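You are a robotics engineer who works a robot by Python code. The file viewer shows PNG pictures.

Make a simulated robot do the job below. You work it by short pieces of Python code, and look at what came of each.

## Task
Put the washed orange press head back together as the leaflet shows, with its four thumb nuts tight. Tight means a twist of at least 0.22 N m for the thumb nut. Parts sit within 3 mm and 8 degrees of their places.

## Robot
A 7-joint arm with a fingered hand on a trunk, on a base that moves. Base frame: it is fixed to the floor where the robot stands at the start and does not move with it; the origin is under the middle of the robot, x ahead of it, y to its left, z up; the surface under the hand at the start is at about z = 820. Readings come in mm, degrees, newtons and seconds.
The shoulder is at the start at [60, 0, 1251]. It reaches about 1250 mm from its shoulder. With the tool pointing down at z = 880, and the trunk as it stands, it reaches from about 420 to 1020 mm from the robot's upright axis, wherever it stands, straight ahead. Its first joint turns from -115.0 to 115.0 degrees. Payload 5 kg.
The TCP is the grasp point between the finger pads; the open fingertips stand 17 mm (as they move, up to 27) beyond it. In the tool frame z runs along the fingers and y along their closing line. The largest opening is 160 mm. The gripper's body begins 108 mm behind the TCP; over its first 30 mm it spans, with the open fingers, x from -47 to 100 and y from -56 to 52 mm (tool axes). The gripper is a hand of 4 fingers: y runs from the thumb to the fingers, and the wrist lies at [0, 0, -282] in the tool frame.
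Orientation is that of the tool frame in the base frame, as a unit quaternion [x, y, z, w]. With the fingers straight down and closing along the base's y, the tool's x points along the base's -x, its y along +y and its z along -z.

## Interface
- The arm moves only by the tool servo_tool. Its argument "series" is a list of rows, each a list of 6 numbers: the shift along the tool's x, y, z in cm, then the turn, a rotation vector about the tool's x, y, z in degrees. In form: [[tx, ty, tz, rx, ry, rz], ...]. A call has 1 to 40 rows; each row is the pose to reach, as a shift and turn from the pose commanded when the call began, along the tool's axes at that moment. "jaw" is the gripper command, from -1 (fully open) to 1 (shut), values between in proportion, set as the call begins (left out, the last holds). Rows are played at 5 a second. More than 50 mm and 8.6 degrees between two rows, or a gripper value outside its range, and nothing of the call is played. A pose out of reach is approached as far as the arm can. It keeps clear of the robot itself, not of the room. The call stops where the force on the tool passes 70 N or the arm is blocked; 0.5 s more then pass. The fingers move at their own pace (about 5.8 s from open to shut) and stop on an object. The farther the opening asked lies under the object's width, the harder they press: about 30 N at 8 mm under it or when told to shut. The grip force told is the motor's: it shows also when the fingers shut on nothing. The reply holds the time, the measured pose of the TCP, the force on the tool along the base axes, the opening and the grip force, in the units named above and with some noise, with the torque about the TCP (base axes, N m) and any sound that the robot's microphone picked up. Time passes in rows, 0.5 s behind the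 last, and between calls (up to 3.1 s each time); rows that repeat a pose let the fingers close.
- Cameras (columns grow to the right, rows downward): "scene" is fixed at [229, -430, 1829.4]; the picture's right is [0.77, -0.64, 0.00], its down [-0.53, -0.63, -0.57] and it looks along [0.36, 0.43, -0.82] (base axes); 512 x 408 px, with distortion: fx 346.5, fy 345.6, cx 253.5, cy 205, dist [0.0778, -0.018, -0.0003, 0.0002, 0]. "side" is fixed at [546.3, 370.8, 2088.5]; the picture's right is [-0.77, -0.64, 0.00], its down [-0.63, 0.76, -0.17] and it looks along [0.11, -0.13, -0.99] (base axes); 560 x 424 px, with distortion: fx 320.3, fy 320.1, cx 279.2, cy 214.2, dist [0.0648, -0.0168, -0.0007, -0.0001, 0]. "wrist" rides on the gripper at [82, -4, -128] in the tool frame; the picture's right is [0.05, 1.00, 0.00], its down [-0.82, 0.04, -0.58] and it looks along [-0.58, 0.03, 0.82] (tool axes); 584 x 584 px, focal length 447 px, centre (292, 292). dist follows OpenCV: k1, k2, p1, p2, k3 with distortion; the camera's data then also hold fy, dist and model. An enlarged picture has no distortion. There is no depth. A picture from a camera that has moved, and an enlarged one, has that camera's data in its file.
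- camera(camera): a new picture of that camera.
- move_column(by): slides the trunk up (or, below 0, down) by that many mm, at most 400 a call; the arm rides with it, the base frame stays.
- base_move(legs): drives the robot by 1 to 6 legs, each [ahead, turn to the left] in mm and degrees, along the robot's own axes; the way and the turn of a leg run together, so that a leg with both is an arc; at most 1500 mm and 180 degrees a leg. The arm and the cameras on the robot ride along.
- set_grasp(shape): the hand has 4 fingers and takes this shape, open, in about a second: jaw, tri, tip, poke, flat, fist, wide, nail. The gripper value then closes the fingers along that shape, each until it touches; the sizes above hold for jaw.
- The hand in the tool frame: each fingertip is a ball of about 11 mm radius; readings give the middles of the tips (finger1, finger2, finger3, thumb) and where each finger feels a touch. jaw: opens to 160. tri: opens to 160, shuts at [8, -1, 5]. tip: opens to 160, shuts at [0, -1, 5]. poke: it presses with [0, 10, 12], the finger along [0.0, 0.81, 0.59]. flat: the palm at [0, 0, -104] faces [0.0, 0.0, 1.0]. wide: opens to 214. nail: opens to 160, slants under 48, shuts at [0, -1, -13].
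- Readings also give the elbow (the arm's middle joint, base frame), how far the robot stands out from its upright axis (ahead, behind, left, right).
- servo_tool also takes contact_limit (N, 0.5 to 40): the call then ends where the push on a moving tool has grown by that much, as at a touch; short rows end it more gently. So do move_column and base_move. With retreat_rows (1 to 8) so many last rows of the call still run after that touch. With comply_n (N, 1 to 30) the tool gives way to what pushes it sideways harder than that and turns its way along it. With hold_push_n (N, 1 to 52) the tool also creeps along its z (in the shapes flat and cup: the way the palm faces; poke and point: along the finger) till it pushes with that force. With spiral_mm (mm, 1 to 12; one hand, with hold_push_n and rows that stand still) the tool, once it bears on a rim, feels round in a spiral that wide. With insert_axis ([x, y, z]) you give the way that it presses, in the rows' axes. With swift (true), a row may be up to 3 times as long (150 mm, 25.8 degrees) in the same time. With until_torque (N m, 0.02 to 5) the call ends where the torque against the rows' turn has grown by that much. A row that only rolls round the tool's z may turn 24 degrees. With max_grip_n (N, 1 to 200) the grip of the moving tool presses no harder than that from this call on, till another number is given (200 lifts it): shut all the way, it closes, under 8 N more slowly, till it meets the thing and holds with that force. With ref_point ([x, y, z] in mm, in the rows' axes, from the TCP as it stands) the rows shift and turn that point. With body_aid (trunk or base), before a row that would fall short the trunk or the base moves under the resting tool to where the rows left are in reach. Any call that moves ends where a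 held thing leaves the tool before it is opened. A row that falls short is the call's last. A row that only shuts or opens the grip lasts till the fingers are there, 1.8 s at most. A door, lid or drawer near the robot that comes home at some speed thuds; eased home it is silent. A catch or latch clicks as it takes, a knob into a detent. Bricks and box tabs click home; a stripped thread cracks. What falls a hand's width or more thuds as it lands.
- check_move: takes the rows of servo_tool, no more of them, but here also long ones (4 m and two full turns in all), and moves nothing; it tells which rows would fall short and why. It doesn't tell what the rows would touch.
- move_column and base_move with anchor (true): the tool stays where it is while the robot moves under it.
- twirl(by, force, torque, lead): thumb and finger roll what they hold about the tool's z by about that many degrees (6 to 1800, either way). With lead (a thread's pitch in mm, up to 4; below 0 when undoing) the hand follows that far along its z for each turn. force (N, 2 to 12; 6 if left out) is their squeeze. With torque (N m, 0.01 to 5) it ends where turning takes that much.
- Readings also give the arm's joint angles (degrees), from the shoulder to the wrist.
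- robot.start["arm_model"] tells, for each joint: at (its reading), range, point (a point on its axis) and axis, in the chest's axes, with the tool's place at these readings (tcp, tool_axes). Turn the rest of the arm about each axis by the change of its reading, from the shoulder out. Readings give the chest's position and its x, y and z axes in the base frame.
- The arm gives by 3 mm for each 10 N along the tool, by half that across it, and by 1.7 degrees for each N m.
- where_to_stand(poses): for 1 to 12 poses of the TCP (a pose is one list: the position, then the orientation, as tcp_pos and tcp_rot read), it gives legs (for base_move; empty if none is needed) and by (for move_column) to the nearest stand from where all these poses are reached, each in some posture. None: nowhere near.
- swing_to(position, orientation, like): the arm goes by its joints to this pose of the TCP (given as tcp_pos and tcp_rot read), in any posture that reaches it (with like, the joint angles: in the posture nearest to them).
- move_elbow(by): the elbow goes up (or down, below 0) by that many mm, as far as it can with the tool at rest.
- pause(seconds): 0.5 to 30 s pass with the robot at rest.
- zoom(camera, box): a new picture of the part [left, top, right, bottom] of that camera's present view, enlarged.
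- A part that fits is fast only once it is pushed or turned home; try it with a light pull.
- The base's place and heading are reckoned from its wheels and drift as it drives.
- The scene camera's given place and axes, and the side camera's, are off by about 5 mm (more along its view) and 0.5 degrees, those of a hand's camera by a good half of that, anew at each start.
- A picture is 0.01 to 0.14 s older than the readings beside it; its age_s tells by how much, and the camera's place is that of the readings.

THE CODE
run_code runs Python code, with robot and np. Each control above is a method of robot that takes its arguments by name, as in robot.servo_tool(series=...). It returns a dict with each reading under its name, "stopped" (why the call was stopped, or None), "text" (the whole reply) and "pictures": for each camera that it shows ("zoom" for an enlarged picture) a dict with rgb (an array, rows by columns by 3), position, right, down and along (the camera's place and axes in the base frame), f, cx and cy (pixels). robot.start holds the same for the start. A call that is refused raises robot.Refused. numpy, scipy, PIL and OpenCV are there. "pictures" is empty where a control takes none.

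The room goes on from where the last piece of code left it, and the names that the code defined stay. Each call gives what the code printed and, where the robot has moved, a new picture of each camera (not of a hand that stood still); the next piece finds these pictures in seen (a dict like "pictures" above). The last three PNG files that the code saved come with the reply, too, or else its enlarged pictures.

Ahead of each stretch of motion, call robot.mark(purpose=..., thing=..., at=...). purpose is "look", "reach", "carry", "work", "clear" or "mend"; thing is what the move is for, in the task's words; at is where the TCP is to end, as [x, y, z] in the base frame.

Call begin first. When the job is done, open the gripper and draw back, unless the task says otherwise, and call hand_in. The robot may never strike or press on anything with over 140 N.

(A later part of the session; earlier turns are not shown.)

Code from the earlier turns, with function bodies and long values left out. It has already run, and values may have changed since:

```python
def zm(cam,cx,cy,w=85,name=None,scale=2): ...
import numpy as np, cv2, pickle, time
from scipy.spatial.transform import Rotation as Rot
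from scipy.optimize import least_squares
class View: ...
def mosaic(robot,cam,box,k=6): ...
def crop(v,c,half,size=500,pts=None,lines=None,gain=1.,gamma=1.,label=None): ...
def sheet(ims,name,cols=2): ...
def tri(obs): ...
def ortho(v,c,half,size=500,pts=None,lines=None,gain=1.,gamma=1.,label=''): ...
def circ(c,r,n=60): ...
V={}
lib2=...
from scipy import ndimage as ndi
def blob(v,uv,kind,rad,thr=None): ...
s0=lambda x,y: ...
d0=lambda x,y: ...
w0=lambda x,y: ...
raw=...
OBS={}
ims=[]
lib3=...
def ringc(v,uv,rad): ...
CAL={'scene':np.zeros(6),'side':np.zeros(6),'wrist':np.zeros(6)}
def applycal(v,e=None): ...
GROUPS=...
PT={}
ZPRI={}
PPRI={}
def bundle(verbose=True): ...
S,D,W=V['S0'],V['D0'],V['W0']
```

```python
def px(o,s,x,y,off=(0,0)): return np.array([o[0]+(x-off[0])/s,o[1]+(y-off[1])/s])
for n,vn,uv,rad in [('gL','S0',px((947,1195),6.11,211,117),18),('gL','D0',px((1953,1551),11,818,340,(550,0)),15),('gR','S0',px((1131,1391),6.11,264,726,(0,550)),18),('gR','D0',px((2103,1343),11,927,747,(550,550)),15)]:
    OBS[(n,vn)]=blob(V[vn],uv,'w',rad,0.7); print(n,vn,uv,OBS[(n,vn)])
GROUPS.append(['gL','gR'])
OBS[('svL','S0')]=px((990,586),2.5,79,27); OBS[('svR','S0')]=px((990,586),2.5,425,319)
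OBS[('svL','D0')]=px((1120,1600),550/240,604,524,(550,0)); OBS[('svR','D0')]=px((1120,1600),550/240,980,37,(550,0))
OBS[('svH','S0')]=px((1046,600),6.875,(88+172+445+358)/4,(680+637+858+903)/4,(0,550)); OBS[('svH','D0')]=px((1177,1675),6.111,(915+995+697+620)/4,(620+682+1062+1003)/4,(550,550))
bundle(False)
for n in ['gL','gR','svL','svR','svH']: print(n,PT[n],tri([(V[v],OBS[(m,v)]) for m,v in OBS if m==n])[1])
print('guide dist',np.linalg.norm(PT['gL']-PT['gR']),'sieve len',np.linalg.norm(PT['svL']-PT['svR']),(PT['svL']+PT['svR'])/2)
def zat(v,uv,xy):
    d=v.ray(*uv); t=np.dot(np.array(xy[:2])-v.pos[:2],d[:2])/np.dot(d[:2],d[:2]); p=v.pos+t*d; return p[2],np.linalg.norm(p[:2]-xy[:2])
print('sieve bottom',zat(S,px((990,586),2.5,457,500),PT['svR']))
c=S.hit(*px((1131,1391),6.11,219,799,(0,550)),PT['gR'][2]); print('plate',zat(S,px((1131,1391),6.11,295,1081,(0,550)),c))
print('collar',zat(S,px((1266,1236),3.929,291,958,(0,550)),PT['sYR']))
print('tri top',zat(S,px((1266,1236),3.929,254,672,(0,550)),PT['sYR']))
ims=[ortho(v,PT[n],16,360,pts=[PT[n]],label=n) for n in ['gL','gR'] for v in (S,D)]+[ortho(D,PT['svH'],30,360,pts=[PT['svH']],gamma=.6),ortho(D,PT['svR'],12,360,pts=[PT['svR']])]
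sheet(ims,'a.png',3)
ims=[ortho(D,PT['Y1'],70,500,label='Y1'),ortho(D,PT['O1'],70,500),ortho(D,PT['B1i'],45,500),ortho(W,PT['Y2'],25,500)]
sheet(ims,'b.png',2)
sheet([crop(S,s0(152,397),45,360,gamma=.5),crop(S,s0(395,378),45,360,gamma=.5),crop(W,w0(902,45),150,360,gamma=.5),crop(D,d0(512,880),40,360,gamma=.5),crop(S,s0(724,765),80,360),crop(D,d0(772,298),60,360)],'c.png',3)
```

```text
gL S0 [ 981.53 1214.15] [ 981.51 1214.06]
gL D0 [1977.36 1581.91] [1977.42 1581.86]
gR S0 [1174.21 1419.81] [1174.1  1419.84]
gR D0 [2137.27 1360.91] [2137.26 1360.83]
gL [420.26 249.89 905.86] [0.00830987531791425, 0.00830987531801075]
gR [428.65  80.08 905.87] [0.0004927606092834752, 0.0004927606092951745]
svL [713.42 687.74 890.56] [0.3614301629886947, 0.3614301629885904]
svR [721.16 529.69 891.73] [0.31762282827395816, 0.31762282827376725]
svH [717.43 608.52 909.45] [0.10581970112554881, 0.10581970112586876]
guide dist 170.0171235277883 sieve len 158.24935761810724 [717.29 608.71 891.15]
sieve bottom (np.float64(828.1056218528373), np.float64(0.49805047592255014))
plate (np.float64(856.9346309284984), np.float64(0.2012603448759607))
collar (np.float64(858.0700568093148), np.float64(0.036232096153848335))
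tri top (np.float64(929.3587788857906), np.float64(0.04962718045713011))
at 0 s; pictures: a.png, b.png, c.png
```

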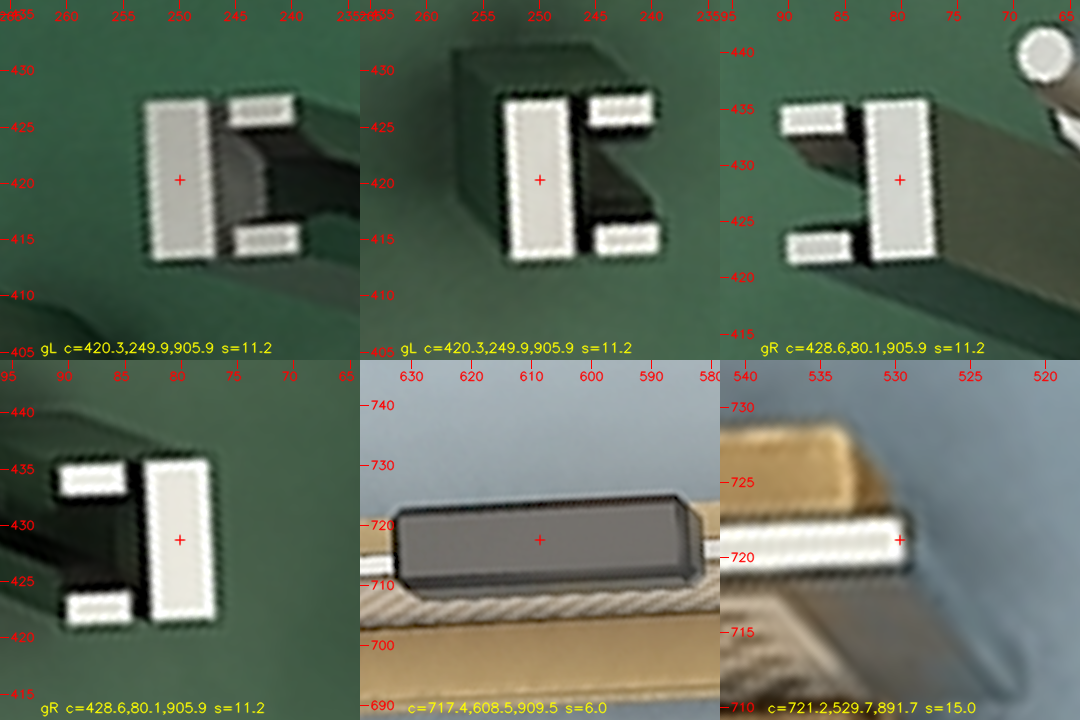

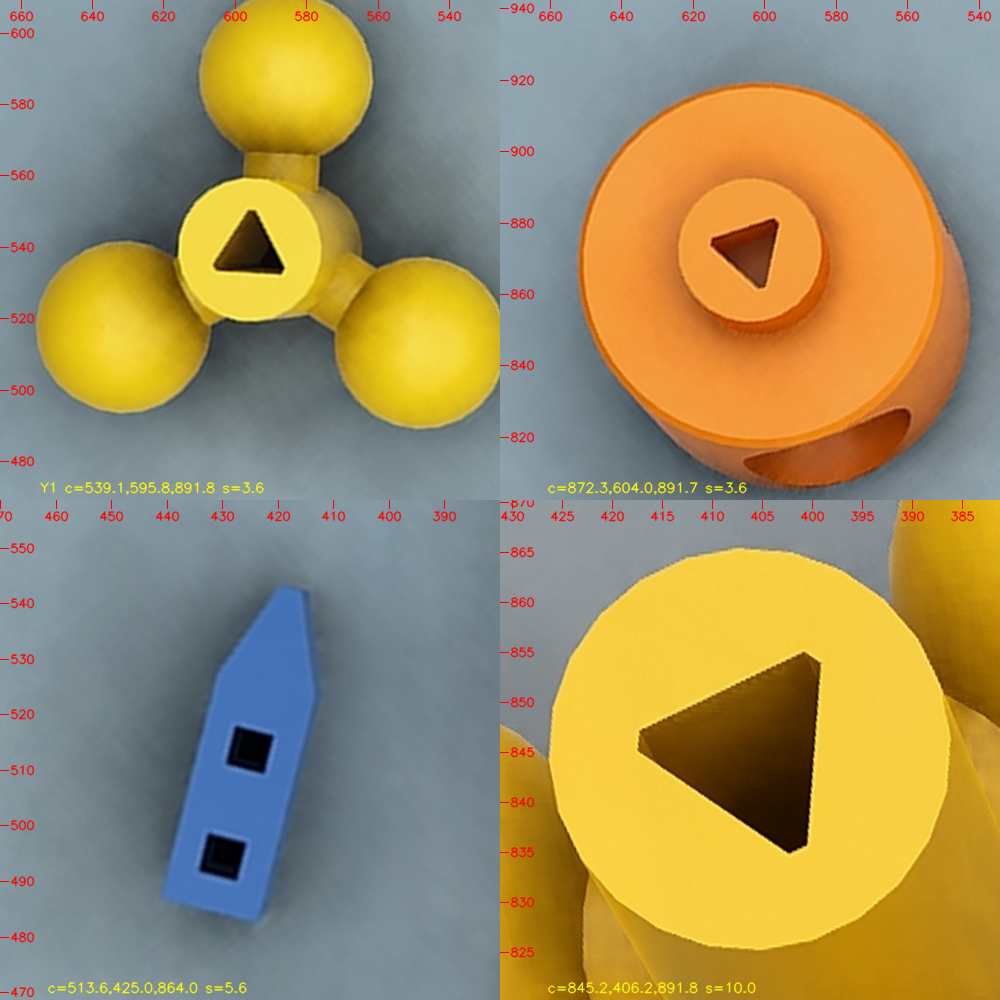

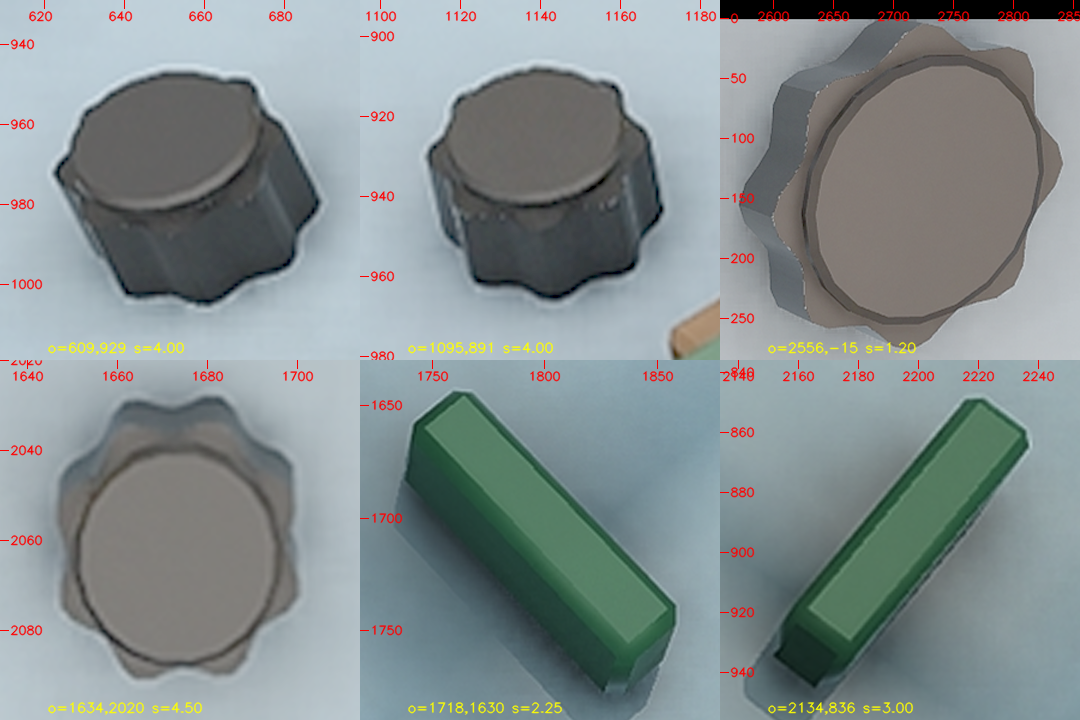

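```python
OBS[('N1','S0')]=px((1095,891),4,535,134,(360,0)); OBS[('N1','W0')]=px((2556,-15),1.2,925,191,(720,0))
OBS[('N4','S0')]=px((609,929),4,165,138); OBS[('N4','D0')]=px((1634,2020),4.5,178,557,(0,360))
OBS[('cvH','S0')]=px((1718,1630),2.25,(425+462+667+628)/4,(428+396+609+643)/4,(360,360)); OBS[('cvH','D0')]=px((2134,836),3,(808+982+1023+850)/4,(610+403+433+641)/4,(720,360))
bundle(False)
for n in ['N1','N4','cvH']: print(n,PT[n],tri([(V[v],OBS[(m,v)]) for m,v in OBS if m==n])[1])
zN=PT['N1'][2]
N2=D.hit(*d0(577,741),zN); N3=D.hit(*d0(542,825),zN)
print('leaflet TL',tri([(S,s0(667,200)),(D,d0(347,345))]),'TR',tri([(S,s0(976,425)),(D,d0(585,73))]),'BR',tri([(S,s0(814,649)),(D,d0(657,247))]),'BL',tri([(S,s0(566,421)),(W,w0(488,296))]))
print('table',tri([(S,s0(60,357)),(D,d0(470,1010))]),tri([(S,s0(455,150)),(D,d0(74,684))]),tri([(S,s0(1124,650)),(D,d0(605,34))]))
def triangle(c,ang,rin,cut=0.9):
    P=[]
    for k in range(3):
        a=np.radians(ang+120*k); u=np.array([np.cos(a),np.sin(a),0]); w=np.array([-np.sin(a),np.cos(a),0])
        R=2*rin*cut; h=(2*rin-R)*np.tan(np.pi/6)
        P+= [c+R*u-h*w,c+R*u+h*w]
    return np.array(P+[P[0]])
def triang(v,c):
    g=(np.arange(300)+0.5)/10-15
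    X=c[0]+g[:,None]+0*g[None,:]; Y=c[1]+g[None,:]+0*g[:,None]
    uv=v.proj(np.stack([X,Y,0*X+c[2]],-1)).astype(np.float32)-0.5
    im=cv2.remap(v.rgb,uv[...,0],uv[...,1],cv2.INTER_CUBIC).astype(float); gg=im.max(2)
    m=gg<0.75*np.percentile(gg,75); lab,nn=ndi.label(ndi.binary_fill_holes(m)); m=lab==lab[150,150]
    zc=(X[m]+1j*Y[m]); c0=zc.mean(); zc=zc-c0
    return np.degrees(np.angle((zc**3).sum()))/3, np.sqrt(m.sum()/100/(3*np.sqrt(3))), c0
for n in ['Y1','Y2','O1','O2']: print(n,[triang(v,PT[n]) for v in ([S,D,W] if n=='Y2' else [S,D])])
# shaft faces
faces={'sYL':((1080,1054),(0,0),(199,191),(313,195),(262,453),(372,457)),'sOL':((1236,994),(550,0),(783,199),(888,161),(818,465),(918,425)),
'sYR':((1266,1236),(0,550),(219,760),(331,714),(253,1005),(361,957)),'sOR':((1366,1112),(550,550),(762,738),(882,741),(778,994),(890,998))}
for n,(o,off,a,b,c,d) in faces.items():
    out=[]
    for p,q,z in((a,b,921),(c,d,858)):
        A=S.hit(*px(o,3.929,*p,off),z);B=S.hit(*px(o,3.929,*q,off),z); e=B-A
        ang=np.degrees(np.arctan2(e[1],e[0]))+90; nrm=np.array([np.cos(np.radians(ang)),np.sin(np.radians(ang))])
        out.append((round(ang,1),round(np.linalg.norm(e),1),round(np.dot(PT[n][:2]-A[:2],nrm),2)))
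    print(n,out)
sheet([ortho(v,p,25,270,pts=[p],lines=[circ(p,14.3)],gamma=.5) for v in (S,D) for p in (PT['N1'],N2,N3,PT['N4'])],'a.png',4)
```

```text
N1 [628.15 428.01 840.54] [0.05613809482946874, 0.05613809482931842]
N4 [374.9  593.   840.55] [0.2009363628953122, 0.20093636289534542]
cvH [ 588.09 -215.36  851.91] [0.07362805091368547, 0.07362805091380475]
leaflet TL (array([ 903.04,  240.63, 1084.23]), [0.5094739655499163, 0.5094739655498961]) TR (array([ 909.78, -178.7 , 1083.93]), [0.6450176249392503, 0.6450176249395492]) BR (array([ 758.4 , -179.29,  825.04]), [0.6436658600667572, 0.6436658600668687]) BL (array([753.15, 237.62, 825.31]), [0.423043513610345, 0.42304351360996145])
table (array([315.27, 743.8 , 819.82]), [0.09691863385951985, 0.09691863385947608]) (array([966.51, 776.41, 818.15]), [1.5156641256276493, 1.5156641256276495]) (array([1024.25, -393.33,  815.8 ]), [0.6131068042012463, 0.6131068042015484])
Y1 [(np.float64(-3.1161438655983553), np.float64(6.418100747556282), np.complex128(539.543693833398+595.4458236343552j)), (np.float64(-3.2291828013191215), np.float64(6.41690121465214), np.complex128(539.6855901000378+595.3480138755009j))]
Y2 [(np.float64(-34.14794901534963), np.float64(6.433076036820362), np.complex128(845.6901365343524+405.8336154624168j)), (np.float64(-34.1789072536736), np.float64(6.427688951964743), np.complex128(845.6252605052043+405.781784986742j)), (np.float64(-34.27121085957648), np.float64(6.377340939812967), np.complex128(845.6339233208405+405.7266461650402j))]
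O1 [(np.float64(-41.83725817326443), np.float64(6.341783641196641), np.complex128(872.8325188061272+603.5209248198502j)), (np.float64(-41.92332025344468), np.float64(6.37084954492183), np.complex128(872.6975160868295+603.5627609589949j))]
O2 [(np.float64(34.80684245097714), np.float64(6.339355467032319), np.complex128(859.2127021707151-290.9931068874714j)), (np.float64(34.82749145324391), np.float64(6.328265099684884), np.complex128(859.2097015369644-291.0655097083096j))]
sYL [(np.float64(48.1), np.float64(15.9), np.float64(5.09)), (np.float64(48.0), np.float64(16.0), np.float64(4.18))]
sOL [(np.float64(76.3), np.float64(16.1), np.float64(4.85)), (np.float64(78.1), np.float64(16.3), np.float64(3.58))]
sYR [(np.float64(77.2), np.float64(16.0), np.float64(5.12)), (np.float64(78.6), np.float64(16.4), np.float64(4.22))]
sOR [(np.float64(48.8), np.float64(16.4), np.float64(5.02)), (np.float64(48.1), np.float64(16.0), np.float64(4.1))]
at 0 s; pictures: a.png
```

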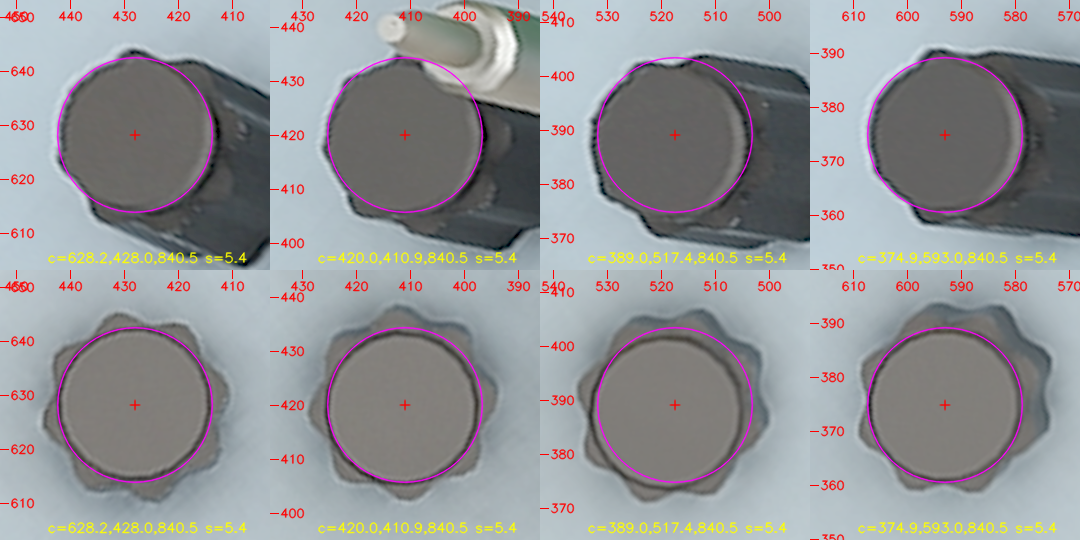

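```python
lib4=r'''
R0=Rot.from_quat([0,1,0,0])
def ori(psi): return Rot.from_euler('z',psi,degrees=True)*R0
def yaw_of(R):
    m=(R*R0.inv()).as_matrix(); a=np.degrees(np.arctan2(m[1,0]-m[0,1],m[0,0]+m[1,1]))
    return a-360 if a>120 else a
def tilt_of(R): return (R*ori(yaw_of(R)).inv()).as_rotvec(degrees=True)
ST={'r':None}; LOG=[]
def cur(): r=ST['r']; return np.array(r['tcp_pos'],float),Rot.from_quat(r['tcp_rot'])
def jw(w): return float(np.clip(1-w/80.,-1,1))
def report(r,full=False):
    ST['r']=r; LOG.append({k:v for k,v in r.items() if k!='pictures'})
    p,R=cur()
    if full: print(r['text'])
    else:
        skip=('tcp_rot','elbow','trunk travel','robot x','stands out','chest axes','at ')
        print(' | '.join(l for l in r['text'].split('\n') if not l.startswith(skip)))
    print('   yaw %.2f tilt'%yaw_of(R),tilt_of(R)[:2],'stopped:',r['stopped'])
    return r
def rows_of(poses,base=None):
    p,R=base or cur()
    return [[float(a) for a in np.concatenate([R.inv().apply(np.asarray(q,float)-p)/10,(R.inv()*Q).as_rotvec(degrees=True)])] for q,Q in poses]
def plan(way,psi=None,tilt=(0,0,0),rad=50,vmax=42,acc=9,turn=(0,1),wmax=8,vend=0,base=None):
    """smooth path through the way points; the hand turns over the part `turn` of the way"""
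    p,R=base or cur(); P=[p]+[np.asarray(w,float) for w in way]
    y0=yaw_of(R); t0=tilt_of(R); psi=y0 if psi is None else psi; t1=t0 if tilt is None else np.asarray(tilt,float)
    pts=[P[0]]
    for i in range(1,len(P)-1):
        a,b,c=P[i-1:i+2]; la=np.linalg.norm(b-a); lc=np.linalg.norm(c-b)
        rr=rad[i-1] if hasattr(rad,'__len__') else rad
        ra,rc=(rr if hasattr(rr,'__len__') else (rr,rr))
        A=b+(a-b)/la*min(ra,la*(1 if i==1 else .5)); C=b+(c-b)/lc*min(rc,lc*(1 if i==len(P)-2 else .5))
        pts+=[(1-t)**2*A+2*t*(1-t)*b+t*t*C for t in np.linspace(0,1,25)]
    pts=np.array(pts+[P[-1]]); s=np.r_[0,np.cumsum(np.linalg.norm(np.diff(pts,axis=0),axis=1)+1e-9)]
    u=np.linspace(0,1,801); X=np.stack([np.interp(u*s[-1],s,pts[:,k]) for k in range(3)],1)
    w=np.clip((u-turn[0])/(turn[1]-turn[0]),0,1)
    dw=np.minimum(1,np.minimum(w/0.15 if turn[0]>0 else 1+0*w,(1-w)/0.15 if turn[1]<1 else 1+0*w)); w=np.r_[0,np.cumsum((dw[1:]+dw[:-1])/2)]; w/=w[-1]
    ang=np.hypot(psi-y0,np.linalg.norm(t1-t0))
    dl=np.maximum(np.linalg.norm(np.diff(X,axis=0),axis=1),np.diff(w)*ang*vmax/wmax); L=np.r_[0,np.cumsum(dl)]; Lm=(L[1:]+L[:-1])/2
    v=np.minimum(vmax,np.minimum(np.sqrt(2*acc*Lm+1),np.sqrt(2*acc*(L[-1]-Lm)+1+vend**2)))
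    T=np.r_[0,np.cumsum(dl/v)]; n=max(1,int(np.ceil(T[-1]))); uu=np.interp(np.arange(1,n+1)/n*T[-1],T,u)
    out=[]
    for a in uu:
        k=np.interp(a,u,w)
        out.append((np.array([np.interp(a,u,X[:,j]) for j in range(3)]),Rot.from_rotvec(t0+(t1-t0)*k,degrees=True)*ori(y0+(psi-y0)*k)))
    return out
def line(to,psi=None,step=4,tilt=None,base=None):
    p,R=base or cur(); to=np.asarray(to,float); y0=yaw_of(R); t0=tilt_of(R); psi=y0 if psi is None else psi; t1=t0 if tilt is None else np.asarray(tilt,float)
    n=max(1,int(np.ceil(max(np.linalg.norm(to-p)/step,abs(psi-y0)/5))))
    return [(p+(to-p)*k,Rot.from_rotvec(t0+(t1-t0)*k,degrees=True)*ori(y0+(psi-y0)*k)) for k in np.arange(1,n+1)/n]
def run(poses,**kw):
    assert len(poses)<=40,len(poses)
    return report(robot.servo_tool(series=rows_of(poses),**kw))
def still(n=1,**kw): return report(robot.servo_tool(series=[[0.]*6]*n,**kw))
def mark(purpose,thing,at): robot.mark(purpose=purpose,thing=thing,at=[round(float(a),1) for a in at])
def box_of(cam,pts,m=12):
    """box in the plain picture that holds these world points"""
    p=robot.start['pictures'][cam]; v=V['S0' if cam=='scene' else 'D0']
    q=(np.asarray(pts,float)-v.pos)@v.R; x=q[:,0]/q[:,2]; y=q[:,1]/q[:,2]; r2=x*x+y*y; k=1+p['dist'][0]*r2+p['dist'][1]*r2*r2
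    u=p['cx']+p['f']*x*k; w=p['cy']+p['fy']*y*k
    return [u.min()-m,w.min()-m,u.max()+m,w.max()+m]
def snap(tag,pts=None,cams='SDW',wbox=(0,0,584,400),k=3,m=12):
    for c in cams:
        if c=='W': v=mosaic(robot,'wrist',list(wbox),k)
        else:
            cam='scene' if c=='S' else 'side'; v=mosaic(robot,cam,box_of(cam,pts,m))
        applycal(v); v.tcp=cur(); V[c+str(tag)]=v
    return [V[c+str(tag)] for c in cams]
def tips():
    p,R=cur(); return p+R.apply(np.array(ST['r']['fingertips']))
'''
open('lib4.py','w').write(lib4); exec(lib4)
ST['r']=robot.start
def chk(p,psi,tilt=(0,0,0)):
    r=robot.check_move(series=rows_of(line(p,psi,step=60,tilt=tilt)[::-1][::3][::-1])); return r['text']
for n,p,psi in [('sieve',(717,608,905),-87),('svT',(424,165,930),-87),('svT hi',(424,165,1050),-87),('B1',(508,426,860),-14),('BL',(506,320,895),-73),('B2',(375,689,860),14),('BR',(521,18,895),78),('B2b',(375,689,860),-166),('BRb',(521,18,895),-102),('Y2',(845,406,888),-60),('O1',(872,604,888),-50),('O2',(859,-291,888),-90),('cov',(588,-215,845),-90)]:
    print(n,chk(p,psi))
```

```text
sieve every row is in reach
fingertips at the last pose, as now bent (base frame): [[805.0, 643.0, 898.0], [807.0, 613.0, 898.0], [808.0, 583.0, 898.0], [625.0, 603.0, 901.0]]
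svT every row is in reach
fingertips at the last pose, as now bent (base frame): [[513.0, 199.0, 923.0], [514.0, 169.0, 923.0], [516.0, 139.0, 923.0], [333.0, 159.0, 926.0]]
svT hi every row is in reach
fingertips at the last pose, as now bent (base frame): [[513.0, 199.0, 1043.0], [514.0, 169.0, 1043.0], [516.0, 139.0, 1043.0], [333.0, 159.0, 1046.0]]
B1 every row is in reach
fingertips at the last pose, as now bent (base frame): [[501.0, 520.0, 853.0], [530.0, 513.0, 853.0], [559.0, 505.0, 853.0], [486.0, 336.0, 856.0]]
BL every row is in reach
fingertips at the last pose, as now bent (base frame): [[583.0, 374.0, 888.0], [592.0, 346.0, 888.0], [601.0, 317.0, 888.0], [418.0, 292.0, 891.0]]
B2 every row is in reach
fingertips at the last pose, as now bent (base frame): [[324.0, 768.0, 853.0], [353.0, 775.0, 853.0], [382.0, 783.0, 853.0], [397.0, 599.0, 856.0]]
BR every row is in reach
fingertips at the last pose, as now bent (base frame): [[428.0, 7.0, 888.0], [434.0, 36.0, 888.0], [440.0, 65.0, 888.0], [612.0, -2.0, 892.0]]
B2b every row is in reach
fingertips at the last pose, as now bent (base frame): [[426.0, 608.0, 853.0], [397.0, 601.0, 853.0], [367.0, 593.0, 853.0], [352.0, 777.0, 856.0]]
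BRb every row is in reach
fingertips at the last pose, as now bent (base frame): [[616.0, 28.0, 889.0], [610.0, -1.0, 889.0], [604.0, -31.0, 889.0], [432.0, 36.0, 891.0]]
Y2 every row is in reach
fingertips at the last pose, as now bent (base frame): [[908.0, 477.0, 881.0], [923.0, 451.0, 881.0], [938.0, 425.0, 881.0], [766.0, 360.0, 884.0]]
O1 would fall short: row 4 (row 4: the arm is stretched; short by 67.0 mm and 7.0 degrees; no clear posture reaches the last pose from here; it does with the base 200.0 mm ahead and 0.0 to the left; it does with the tool turned by [19.0, -23.0, 0.0] degrees about the base axes; with body_aid the robot looks for a place from which the rows are in reach)
fingertips at the last pose, as now bent (base frame): [[921.0, 685.0, 881.0], [941.0, 662.0, 881.0], [960.0, 639.0, 881.0], [801.0, 545.0, 884.0]]
O2 every row is in reach
fingertips at the last pose, as now bent (base frame): [[950.0, -261.0, 882.0], [950.0, -291.0, 882.0], [951.0, -321.0, 882.0], [768.0, -291.0, 885.0]]
cov every row is in reach
fingertips at the last pose, as now bent (base frame): [[679.0, -185.0, 839.0], [679.0, -215.0, 839.0], [679.0, -245.0, 839.0], [497.0, -216.0, 842.0]]
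at 0 s; pictures: scene, wrist, side
```

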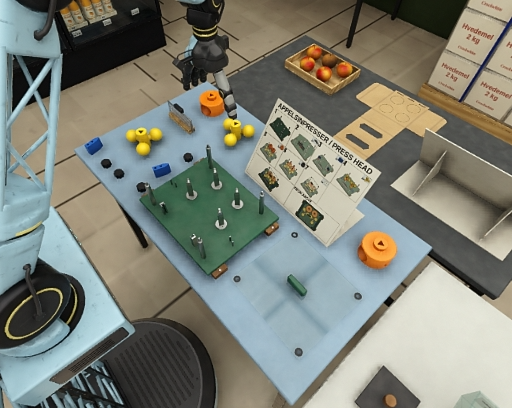

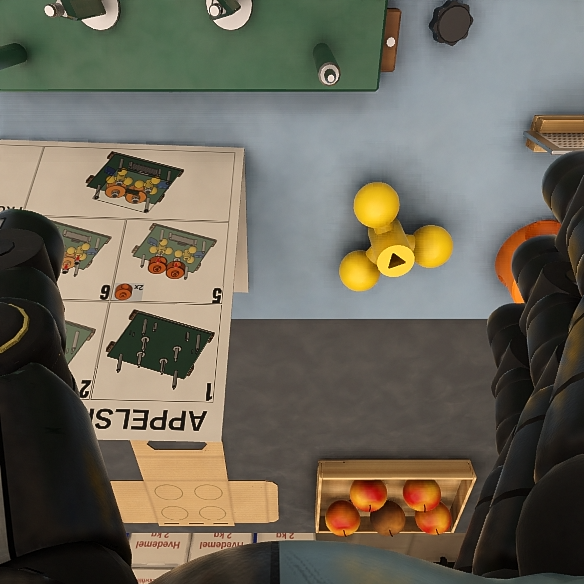

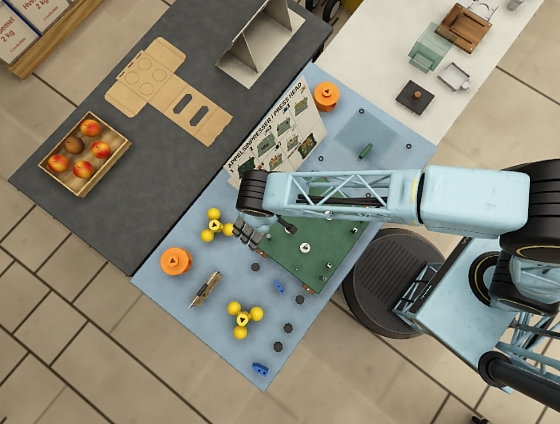

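```python
PY=np.degrees(np.arctan2(*(PT['gR']-PT['gL'])[[1,0]]))+90
sv=(PT['svL']+PT['svR'])/2; print(PY,sv,PT['svH'])
psi=-87.2
mark('reach','sieve',[sv[0],sv[1],905])
ps=plan([[sv[0],sv[1],1070],[sv[0],sv[1],965]],psi,rad=[(200,100)],turn=(0,0.9))
print(len(ps))
r=run(ps,jaw=jw(66))
```

```text
2.810876508501167 [717.73 608.27 891.43] [717.87 608.08 909.74]
17
time: 4.0 | tcp_pos: [718.0, 607.9, 965.7] | ft_force: [-0.7, 0.4, 0.3] | wrist_torque: [0.03, -0.01, -0.01] | gripper_width: 65.2 | grasp_force: 0.1 | shape: jaw | fingertips: [[30.5, 43.7, 5.8], [0.0, 43.1, 6.8], [-30.2, 43.1, 6.1], [-0.3, -45.1, 4.2]] | joint angles: [-45.9, 64.8, -7.2, 53.4, 7.2, 62.4, 36.6] | joints allow a turn about the tool's z of: [150.0, -230.0] | chest position: [0.3, -0.3, 1250.3]
   yaw -87.25 tilt [-0.33  0.15] stopped: None
at 4 s; pictures: scene, wrist, side
```

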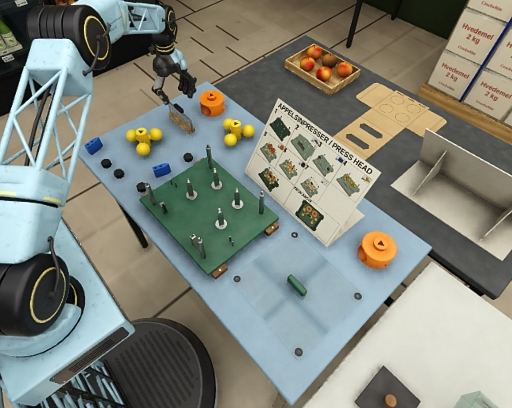

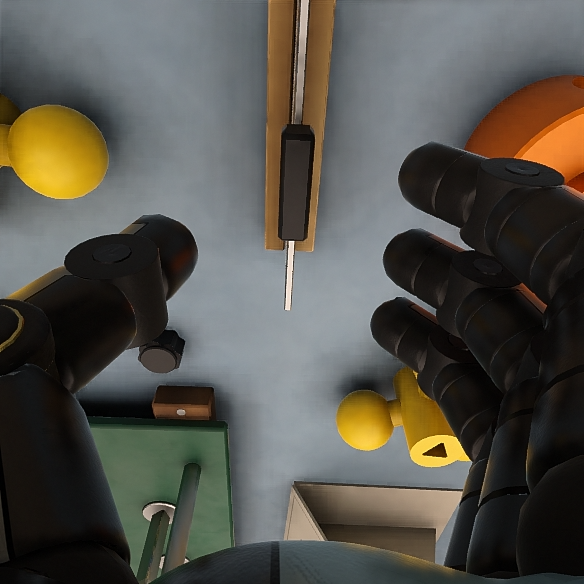

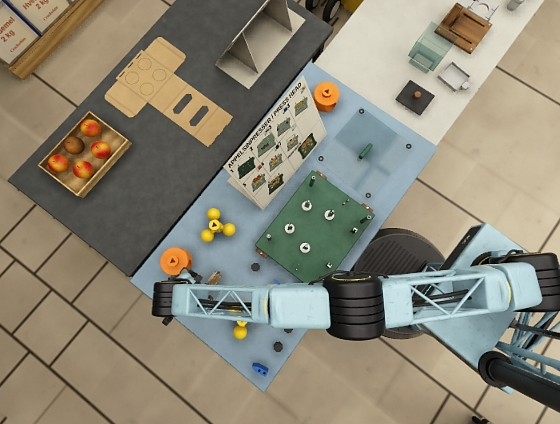

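```python
platepts=[PT[n] for n in ['pFL','pNL','pFR','pNR','cFL','cNL','cFR','cNR','rNL']]
snap(1,platepts,'D'); snap(1,[cur()[0],cur()[0]+[0,0,150],sv],'S'); snap(1,None,'W',wbox=(0,0,584,584),k=3)
print(r['text'])
for n in ['W0','W1']:
    v=V[n]; rr=robot.start if n=='W0' else r
    R=Rot.from_quat(rr['tcp_rot']); print(R.inv().apply(v.pos0-rr['tcp_pos']),(R.inv()*Rot.from_matrix(v.R0)).as_rotvec(degrees=True))
def auto(vn,items,name='a.png',add=True):
    ims=[]
    for n,k,rad in items:
        v=V[vn]; p=v.proj(PT[n])
        q=ringc(v,p,rad) if k=='r' else (p if k=='-' else blob(v,p,k,rad))
        if add and k!='-': OBS[(n,vn)]=q
        print(n,q-p,end='; ')
        ims.append(crop(v,q,int(max(rad*1.3,14)),220,pts=[q],label=n,gamma=0.7))
    print(); sheet(ims,name,5)
auto('D1',[(n,'w',10) for n in ['pFR','pNR','sOL','sOR','sYR','sYL','pFL','cFR','cNR']]+[('kRi','w',7),('kRo','w',7),('rNL','r',24)])
W1=V['W1']
sheet([crop(W1,PT[n],h,360,pts=[PT[n]],gamma=.6,label=n) for n,h in [('svH',400),('svR',60),('N1',160),('cFL',60),('Y2',100)]],'b.png',3)
sheet([ortho(V['D1'],PT[n]*[1,1,0]+[0,0,921],25,400,lines=[triangle(PT[n],a,5.7)],gamma=.6) for n,a in [('sOL',77.8),('sOR',47.8),('sYL',47.8),('sYR',77.8)]],'c.png',2)
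```

```text
time: 4.0
tcp_pos: [718.0, 607.9, 965.7]
tcp_rot: [0.69, 0.724, -0.003, 0.001]
ft_force: [-0.7, 0.4, 0.3]
wrist_torque: [0.03, -0.01, -0.01]
gripper_width: 65.2
grasp_force: 0.1
shape: jaw
fingertips: [[30.5, 43.7, 5.8], [0.0, 43.1, 6.8], [-30.2, 43.1, 6.1], [-0.3, -45.1, 4.2]]
joint angles: [-45.9, 64.8, -7.2, 53.4, 7.2, 62.4, 36.6]
elbow: [392.6, 334.9, 1425.2]
joints allow a turn about the tool's z of: [150.0, -230.0]
trunk travel left (down, up): [-606.0, 384.0]
robot x, y, heading: [-0.5, 3.3, 0.1]
stands out: [804.0, 310.0, 715.0, 350.0]
chest position: [0.3, -0.3, 1250.3]
chest axes: [[1.0, 0.0001, -0.0001], [-0.0001, 1.0, -0.0003], [0.0001, 0.0003, 1.0]]
[  80.89   -3.86 -129.  ] [-28.16 -26.68  83.97]
[  80.41   -5.09 -128.04] [-28.15 -26.57  84.02]
pFR [ 0.01 -0.21]; pNR [ 0.15 -0.09]; sOL [-0.08 -0.05]; sOR [-0.   -0.12]; sYR [-0.05 -0.11]; sYL [-0.05 -0.02]; pFL [-0.11 -0.09]; cFR [ 0.16 -0.22]; cNR [ 0.02 -0.09]; kRi [-0.16  0.04]; kRo [-0.12  0.  ]; rNL [-0.17  0.03];
at 4 s; pictures: a.png, b.png, c.png
```

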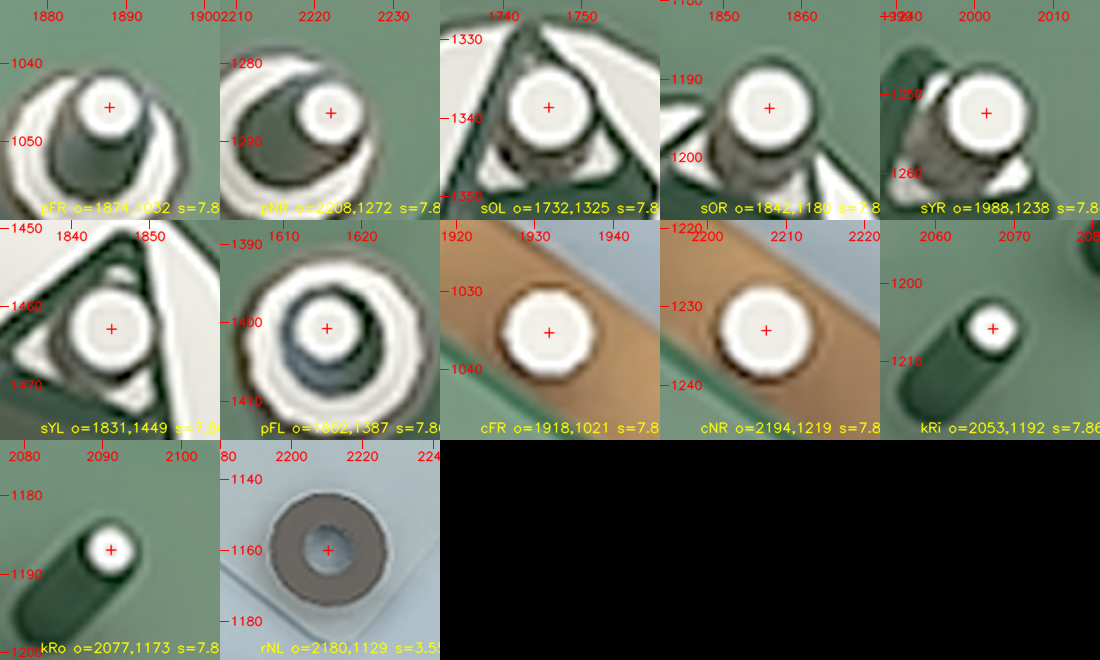

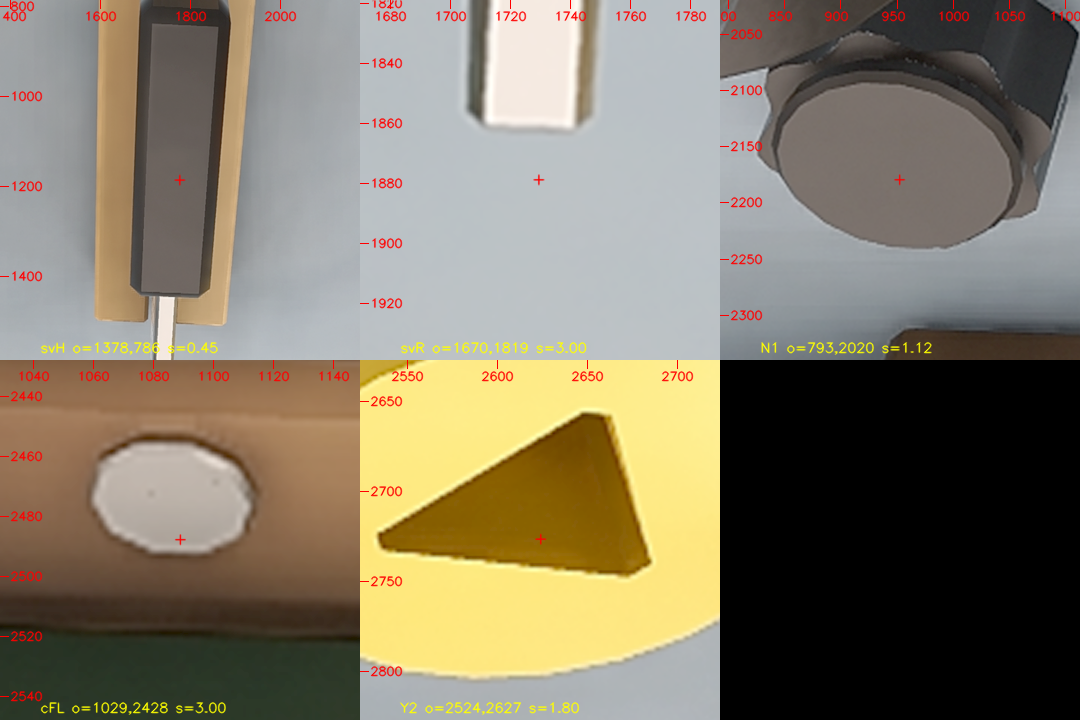

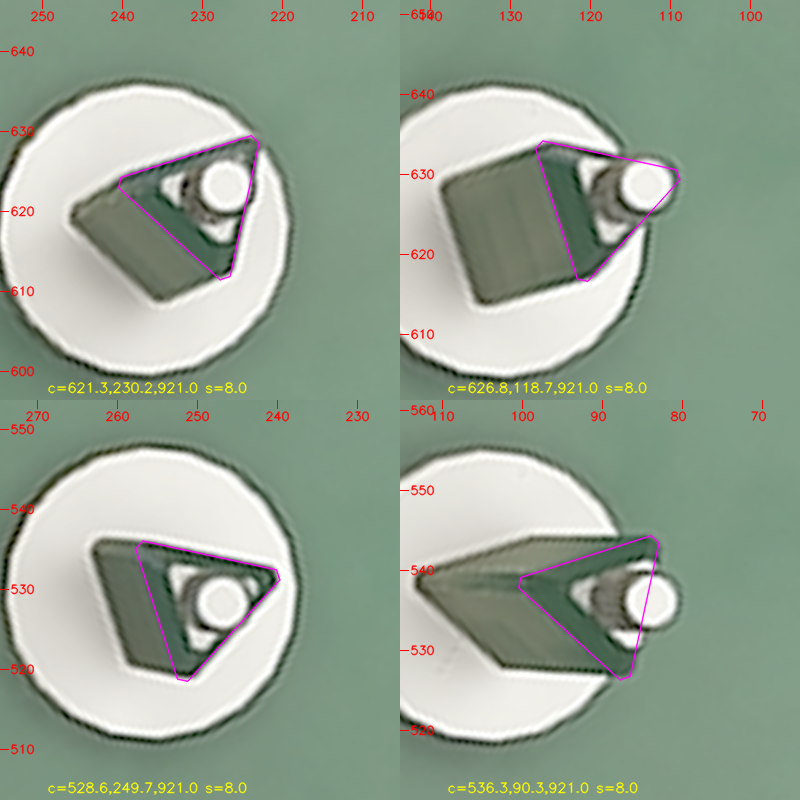

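```python
OBS[('svR','W1')]=px((1670,1819),3,531,127,(360,0))
OBS[('N1','W1')]=px((793,2020),1.125,(776+1015)/2,(83+248)/2,(720,0))+[0,1.5]
OBS[('cFL','W1')]=blob(W1,px((1029,2428),3,172,497,(0,360)),'w',40)
OBS[('Y2','W1')]=blob(W1,px((2524,2627),1.8,550,520,(360,360)),'d',110,0.8)
del OBS[('svR','W1')]
bundle()
def sph(v,c,r):
    d=np.asarray(c)-v.pos; L=np.linalg.norm(d); d=d/L; a=np.cross(d,[0.3,0.2,1]); a/=np.linalg.norm(a); b=np.cross(d,a)
    t=np.linspace(0,2*np.pi,41)[:,None]; rr=r*L/np.sqrt(L*L-r*r); return c+rr*(np.cos(t)*a+np.sin(t)*b)
p,R=cur(); T=p+R.apply([[30,43.3,6.2],[0,43.3,6.2],[-30,43.3,6.2],[0,-45.2,4]])
S1=V['S1']
sheet([crop(W1,(1752,1752),1200,700,lines=[sph(W1,t,11) for t in T],gamma=.5,pts=[PT['svR'],PT['svH']]),crop(S1,p+[0,0,50],150,700,lines=[sph(S1,t,11) for t in T],gamma=.5)],'a.png',2)
sheet([ortho(W1,PT['svH'],30,600,pts=[PT['svH']],gamma=.6)],'b.png',1)
```

```text
scene [ 0.98 -0.17 -0.9   0.21  0.43 -0.24] sd [2.5  2.06 3.42 0.04 0.08 0.12]
side [-0.9   2.83 -5.62  0.21 -0.38 -0.4 ] sd [1.41 1.14 3.25 0.04 0.06 0.14]
wrist [-0.5  -0.59  0.44 -0.32 -0.09  0.11] sd [0.89 1.52 2.06 0.09 0.1  0.12]
W0 [-0.02 -0.04  0.05 -0.01 -0.02 -0.01]
W1 [ 0.01  0.03 -0.05 -0.01  0.01  0.02]
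B1i [513.5  425.62 862.57] sd [1.02 0.92 2.66] S0:0.1 D0:0.1
B1o [494.14 430.56 862.57] sd [1.06 0.96 2.66] S0:0.1 D0:0.1
B2i [379.23 691.42 862.59] sd [1.47 1.44 2.66] S0:0.1 D0:0.1
B2o [359.83 686.45 862.6 ] sd [1.51 1.47 2.66] S0:0.2 D0:0.1
N1 [627.97 428.78 838.96] sd [0.8  0.72 2.67] S0:0.2 W0:0.7 W1:0.5
N4 [373.9  594.43 838.93] sd [1.4  1.33 2.68] S0:0.4 D0:0.3
O1 [873.47 605.22 890.16] sd [0.75 0.76 2.68] S0:0.1 D0:0.1
O2 [ 859.93 -292.44  890.16] sd [1.76 1.91 2.68] S0:0.0 D0:0.0
Y1 [539.16 597.   890.29] sd [1.05 1.02 2.65] S0:0.2 D0:0.1
Y2 [846.25 406.76 890.26] sd [0.53 0.52 2.65] S0:0.1 D0:0.0 W0:0.3 W1:0.2
cFL [644.28 373.89 843.36] sd [0.77 0.69 2.69] D0:0.0 W0:0.4 W1:0.4
cFR [663.64 -21.79 843.39] sd [1.26 1.29 2.69] S0:0.1 D1:0.1
cNL [419.44 362.91 843.38] sd [1.25 1.12 2.69] D0:0.0
cNR [438.73 -32.83 843.38] sd [1.6  1.55 2.68] S0:0.0 D1:0.0
cvH [ 587.92 -216.52  849.9 ] sd [1.74 1.79 2.7 ] S0:0.1 D0:0.2
gL [419.87 250.01 904.43] sd [1.29 1.17 2.62] S0:0.0 D0:0.0
gR [428.26  79.66 904.43] sd [1.45 1.36 2.62] S0:0.0 D0:0.0
kLi [507.53 315.69 880.57] sd [1.05 0.95 2.64] S0:0.1 D0:0.1
kLo [501.62 334.82 880.58] sd [1.06 0.95 2.64] S0:0.1 D0:0.1
kRi [521.87  22.87 880.56] sd [1.37 1.33 2.64] S0:0.1 D1:0.1
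kRo [517.78   3.26 880.56] sd [1.41 1.37 2.64] S0:0.0 D1:0.0
pFL [654.35 311.27 973.45] sd [0.74 0.68 2.56] S0:0.2 D0:0.0 W0:0.2 D1:0.1
pFR [667.55  41.43 973.47] sd [1.13 1.13 2.56] S0:0.1 D1:0.1
pNL [410.6  299.47 973.49] sd [1.27 1.14 2.56] S0:0.2 D0:0.2
pNR [423.73  29.55 973.48] sd [1.52 1.44 2.56] S0:0.1 D1:0.1
rFL [710.09 -81.18 822.2 ] sd [1.35 1.41 2.72] S0:0.1 D0:0.1
rFR [ 710.08 -351.32  822.19] sd [1.94 2.07 2.72] S0:0.0 D0:0.0
rNL [465.91 -81.19 822.19] sd [1.64 1.61 2.71] S0:0.0 D1:0.0
rNR [ 465.98 -351.34  822.19] sd [2.16 2.21 2.72] S0:0.0 D0:0.0
sOL [621.23 230.54 945.42] sd [0.88 0.82 2.59] S0:0.1 W0:0.2 D1:0.1
sOR [626.71 118.62 945.43] sd [1.04 1.01 2.59] S0:0.1 W0:0.1 D1:0.0
sYL [528.14 250.07 945.42] sd [1.04 0.95 2.59] S0:0.0 D0:0.0 D1:0.0
sYR [535.92  90.12 945.42] sd [1.23 1.18 2.59] S0:0.0 D1:0.0
svH [718.03 609.72 908.03] sd [0.81 0.82 2.66] S0:0.2 D0:0.1
svL [714.02 689.19 889.08] sd [0.95 0.99 2.69] S0:0.6 D0:0.5
svR [721.77 530.63 890.25] sd [0.71 0.7  2.68] S0:0.5 D0:0.5
at 4 s; pictures: a.png, b.png
```

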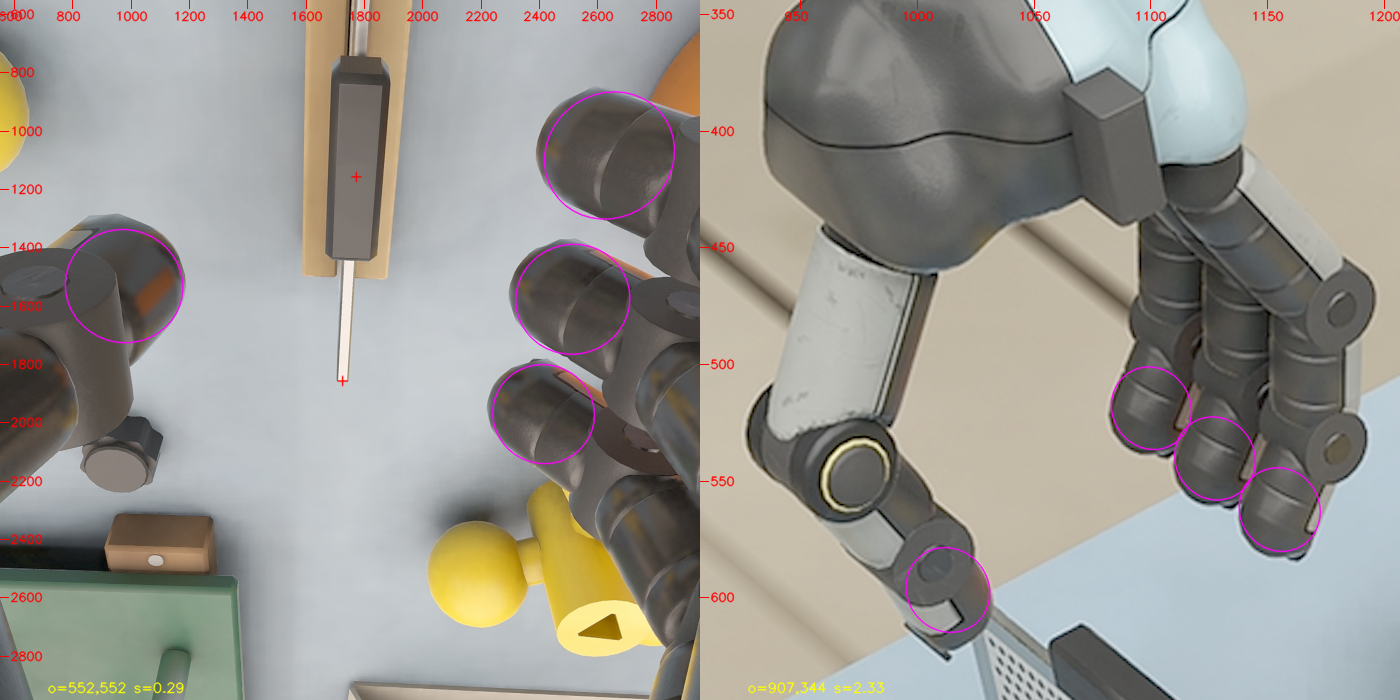

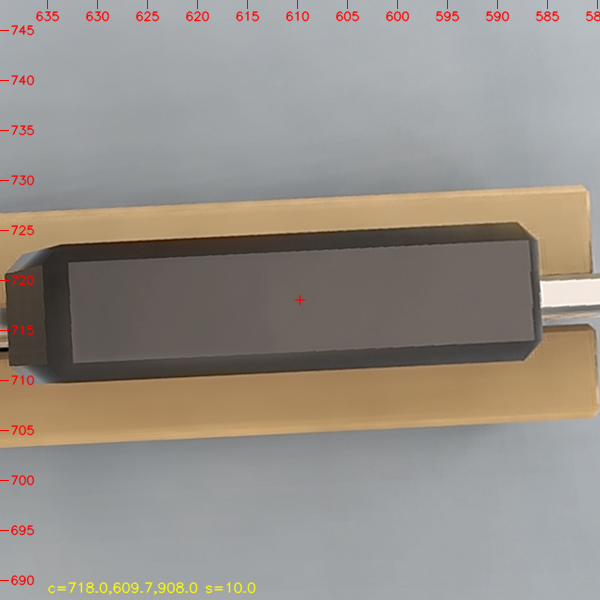

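```python
HE=[]
def _he(r):
    w=r.get('pictures',{}).get('wrist')
    if w is None: return
    v=View(w,'wrist'); R=Rot.from_quat(r['tcp_rot'])
    HE.append((R.inv().apply(v.pos0-r['tcp_pos']),(R.inv()*Rot.from_matrix(v.R0)).as_quat()))
_he(robot.start); _he(r)
_rep=report
def report(r,full=False):
    _he(r); return _rep(r,full)
g=np.array([718.9,609.7,904])
mark('reach','sieve',g)
r=run(plan([g],-87.2,vmax=20,acc=7),jaw=jw(28))
r=still(3,jaw=1,max_grip_n=20)
print(len(HE),[h[0] for h in HE])
```

```text
time: 5.6 | tcp_pos: [718.3, 609.3, 902.5] | ft_force: [0.1, -0.2, -0.2] | wrist_torque: [0.04, -0.03, 0.03] | gripper_width: 28.8 | grasp_force: 0.1 | shape: jaw | fingertips: [[29.5, 23.1, 5.9], [0.2, 22.9, 5.4], [-29.7, 22.7, 4.7], [0.0, -21.9, 2.3]] | joint angles: [-45.7, 69.0, -6.8, 52.8, 7.3, 58.4, 36.6] | joints allow a turn about the tool's z of: [150.0, -230.0] | chest position: [0.3, -0.2, 1250.3]
   yaw -87.08 tilt [ 0.   -0.16] stopped: None
time: 7.5 | tcp_pos: [718.7, 609.6, 902.0] | ft_force: [1.0, -0.5, 0.5] | mean force: [0.02, -0.1, 0.26] | wrist_torque: [0.03, -0.04, 0.0] | gripper_width: 10.0 | grasp_force: 20.7 | shape: jaw | fingertips: [[29.7, 13.2, 6.0], [0.1, 14.9, 5.9], [-29.5, 12.5, 6.4], [0.4, -17.1, 2.7]] | touch: [[24.9, 6.3, 5.6], [0.3, 6.8, 6.0], [-25.6, 6.2, 6.0], [0.4, -6.2, 2.9]] | joint angles: [-45.7, 69.1, -6.8, 52.8, 7.3, 58.3, 36.6] | joints allow a turn about the tool's z of: [150.0, -230.0] | chest position: [0.4, -0.2, 1250.2]
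   yaw -87.08 tilt [-0.07 -0.25] stopped: None
1 [array([  80.89,   -3.86, -129.  ])]
at 8 s; pictures: scene, wrist, side
```

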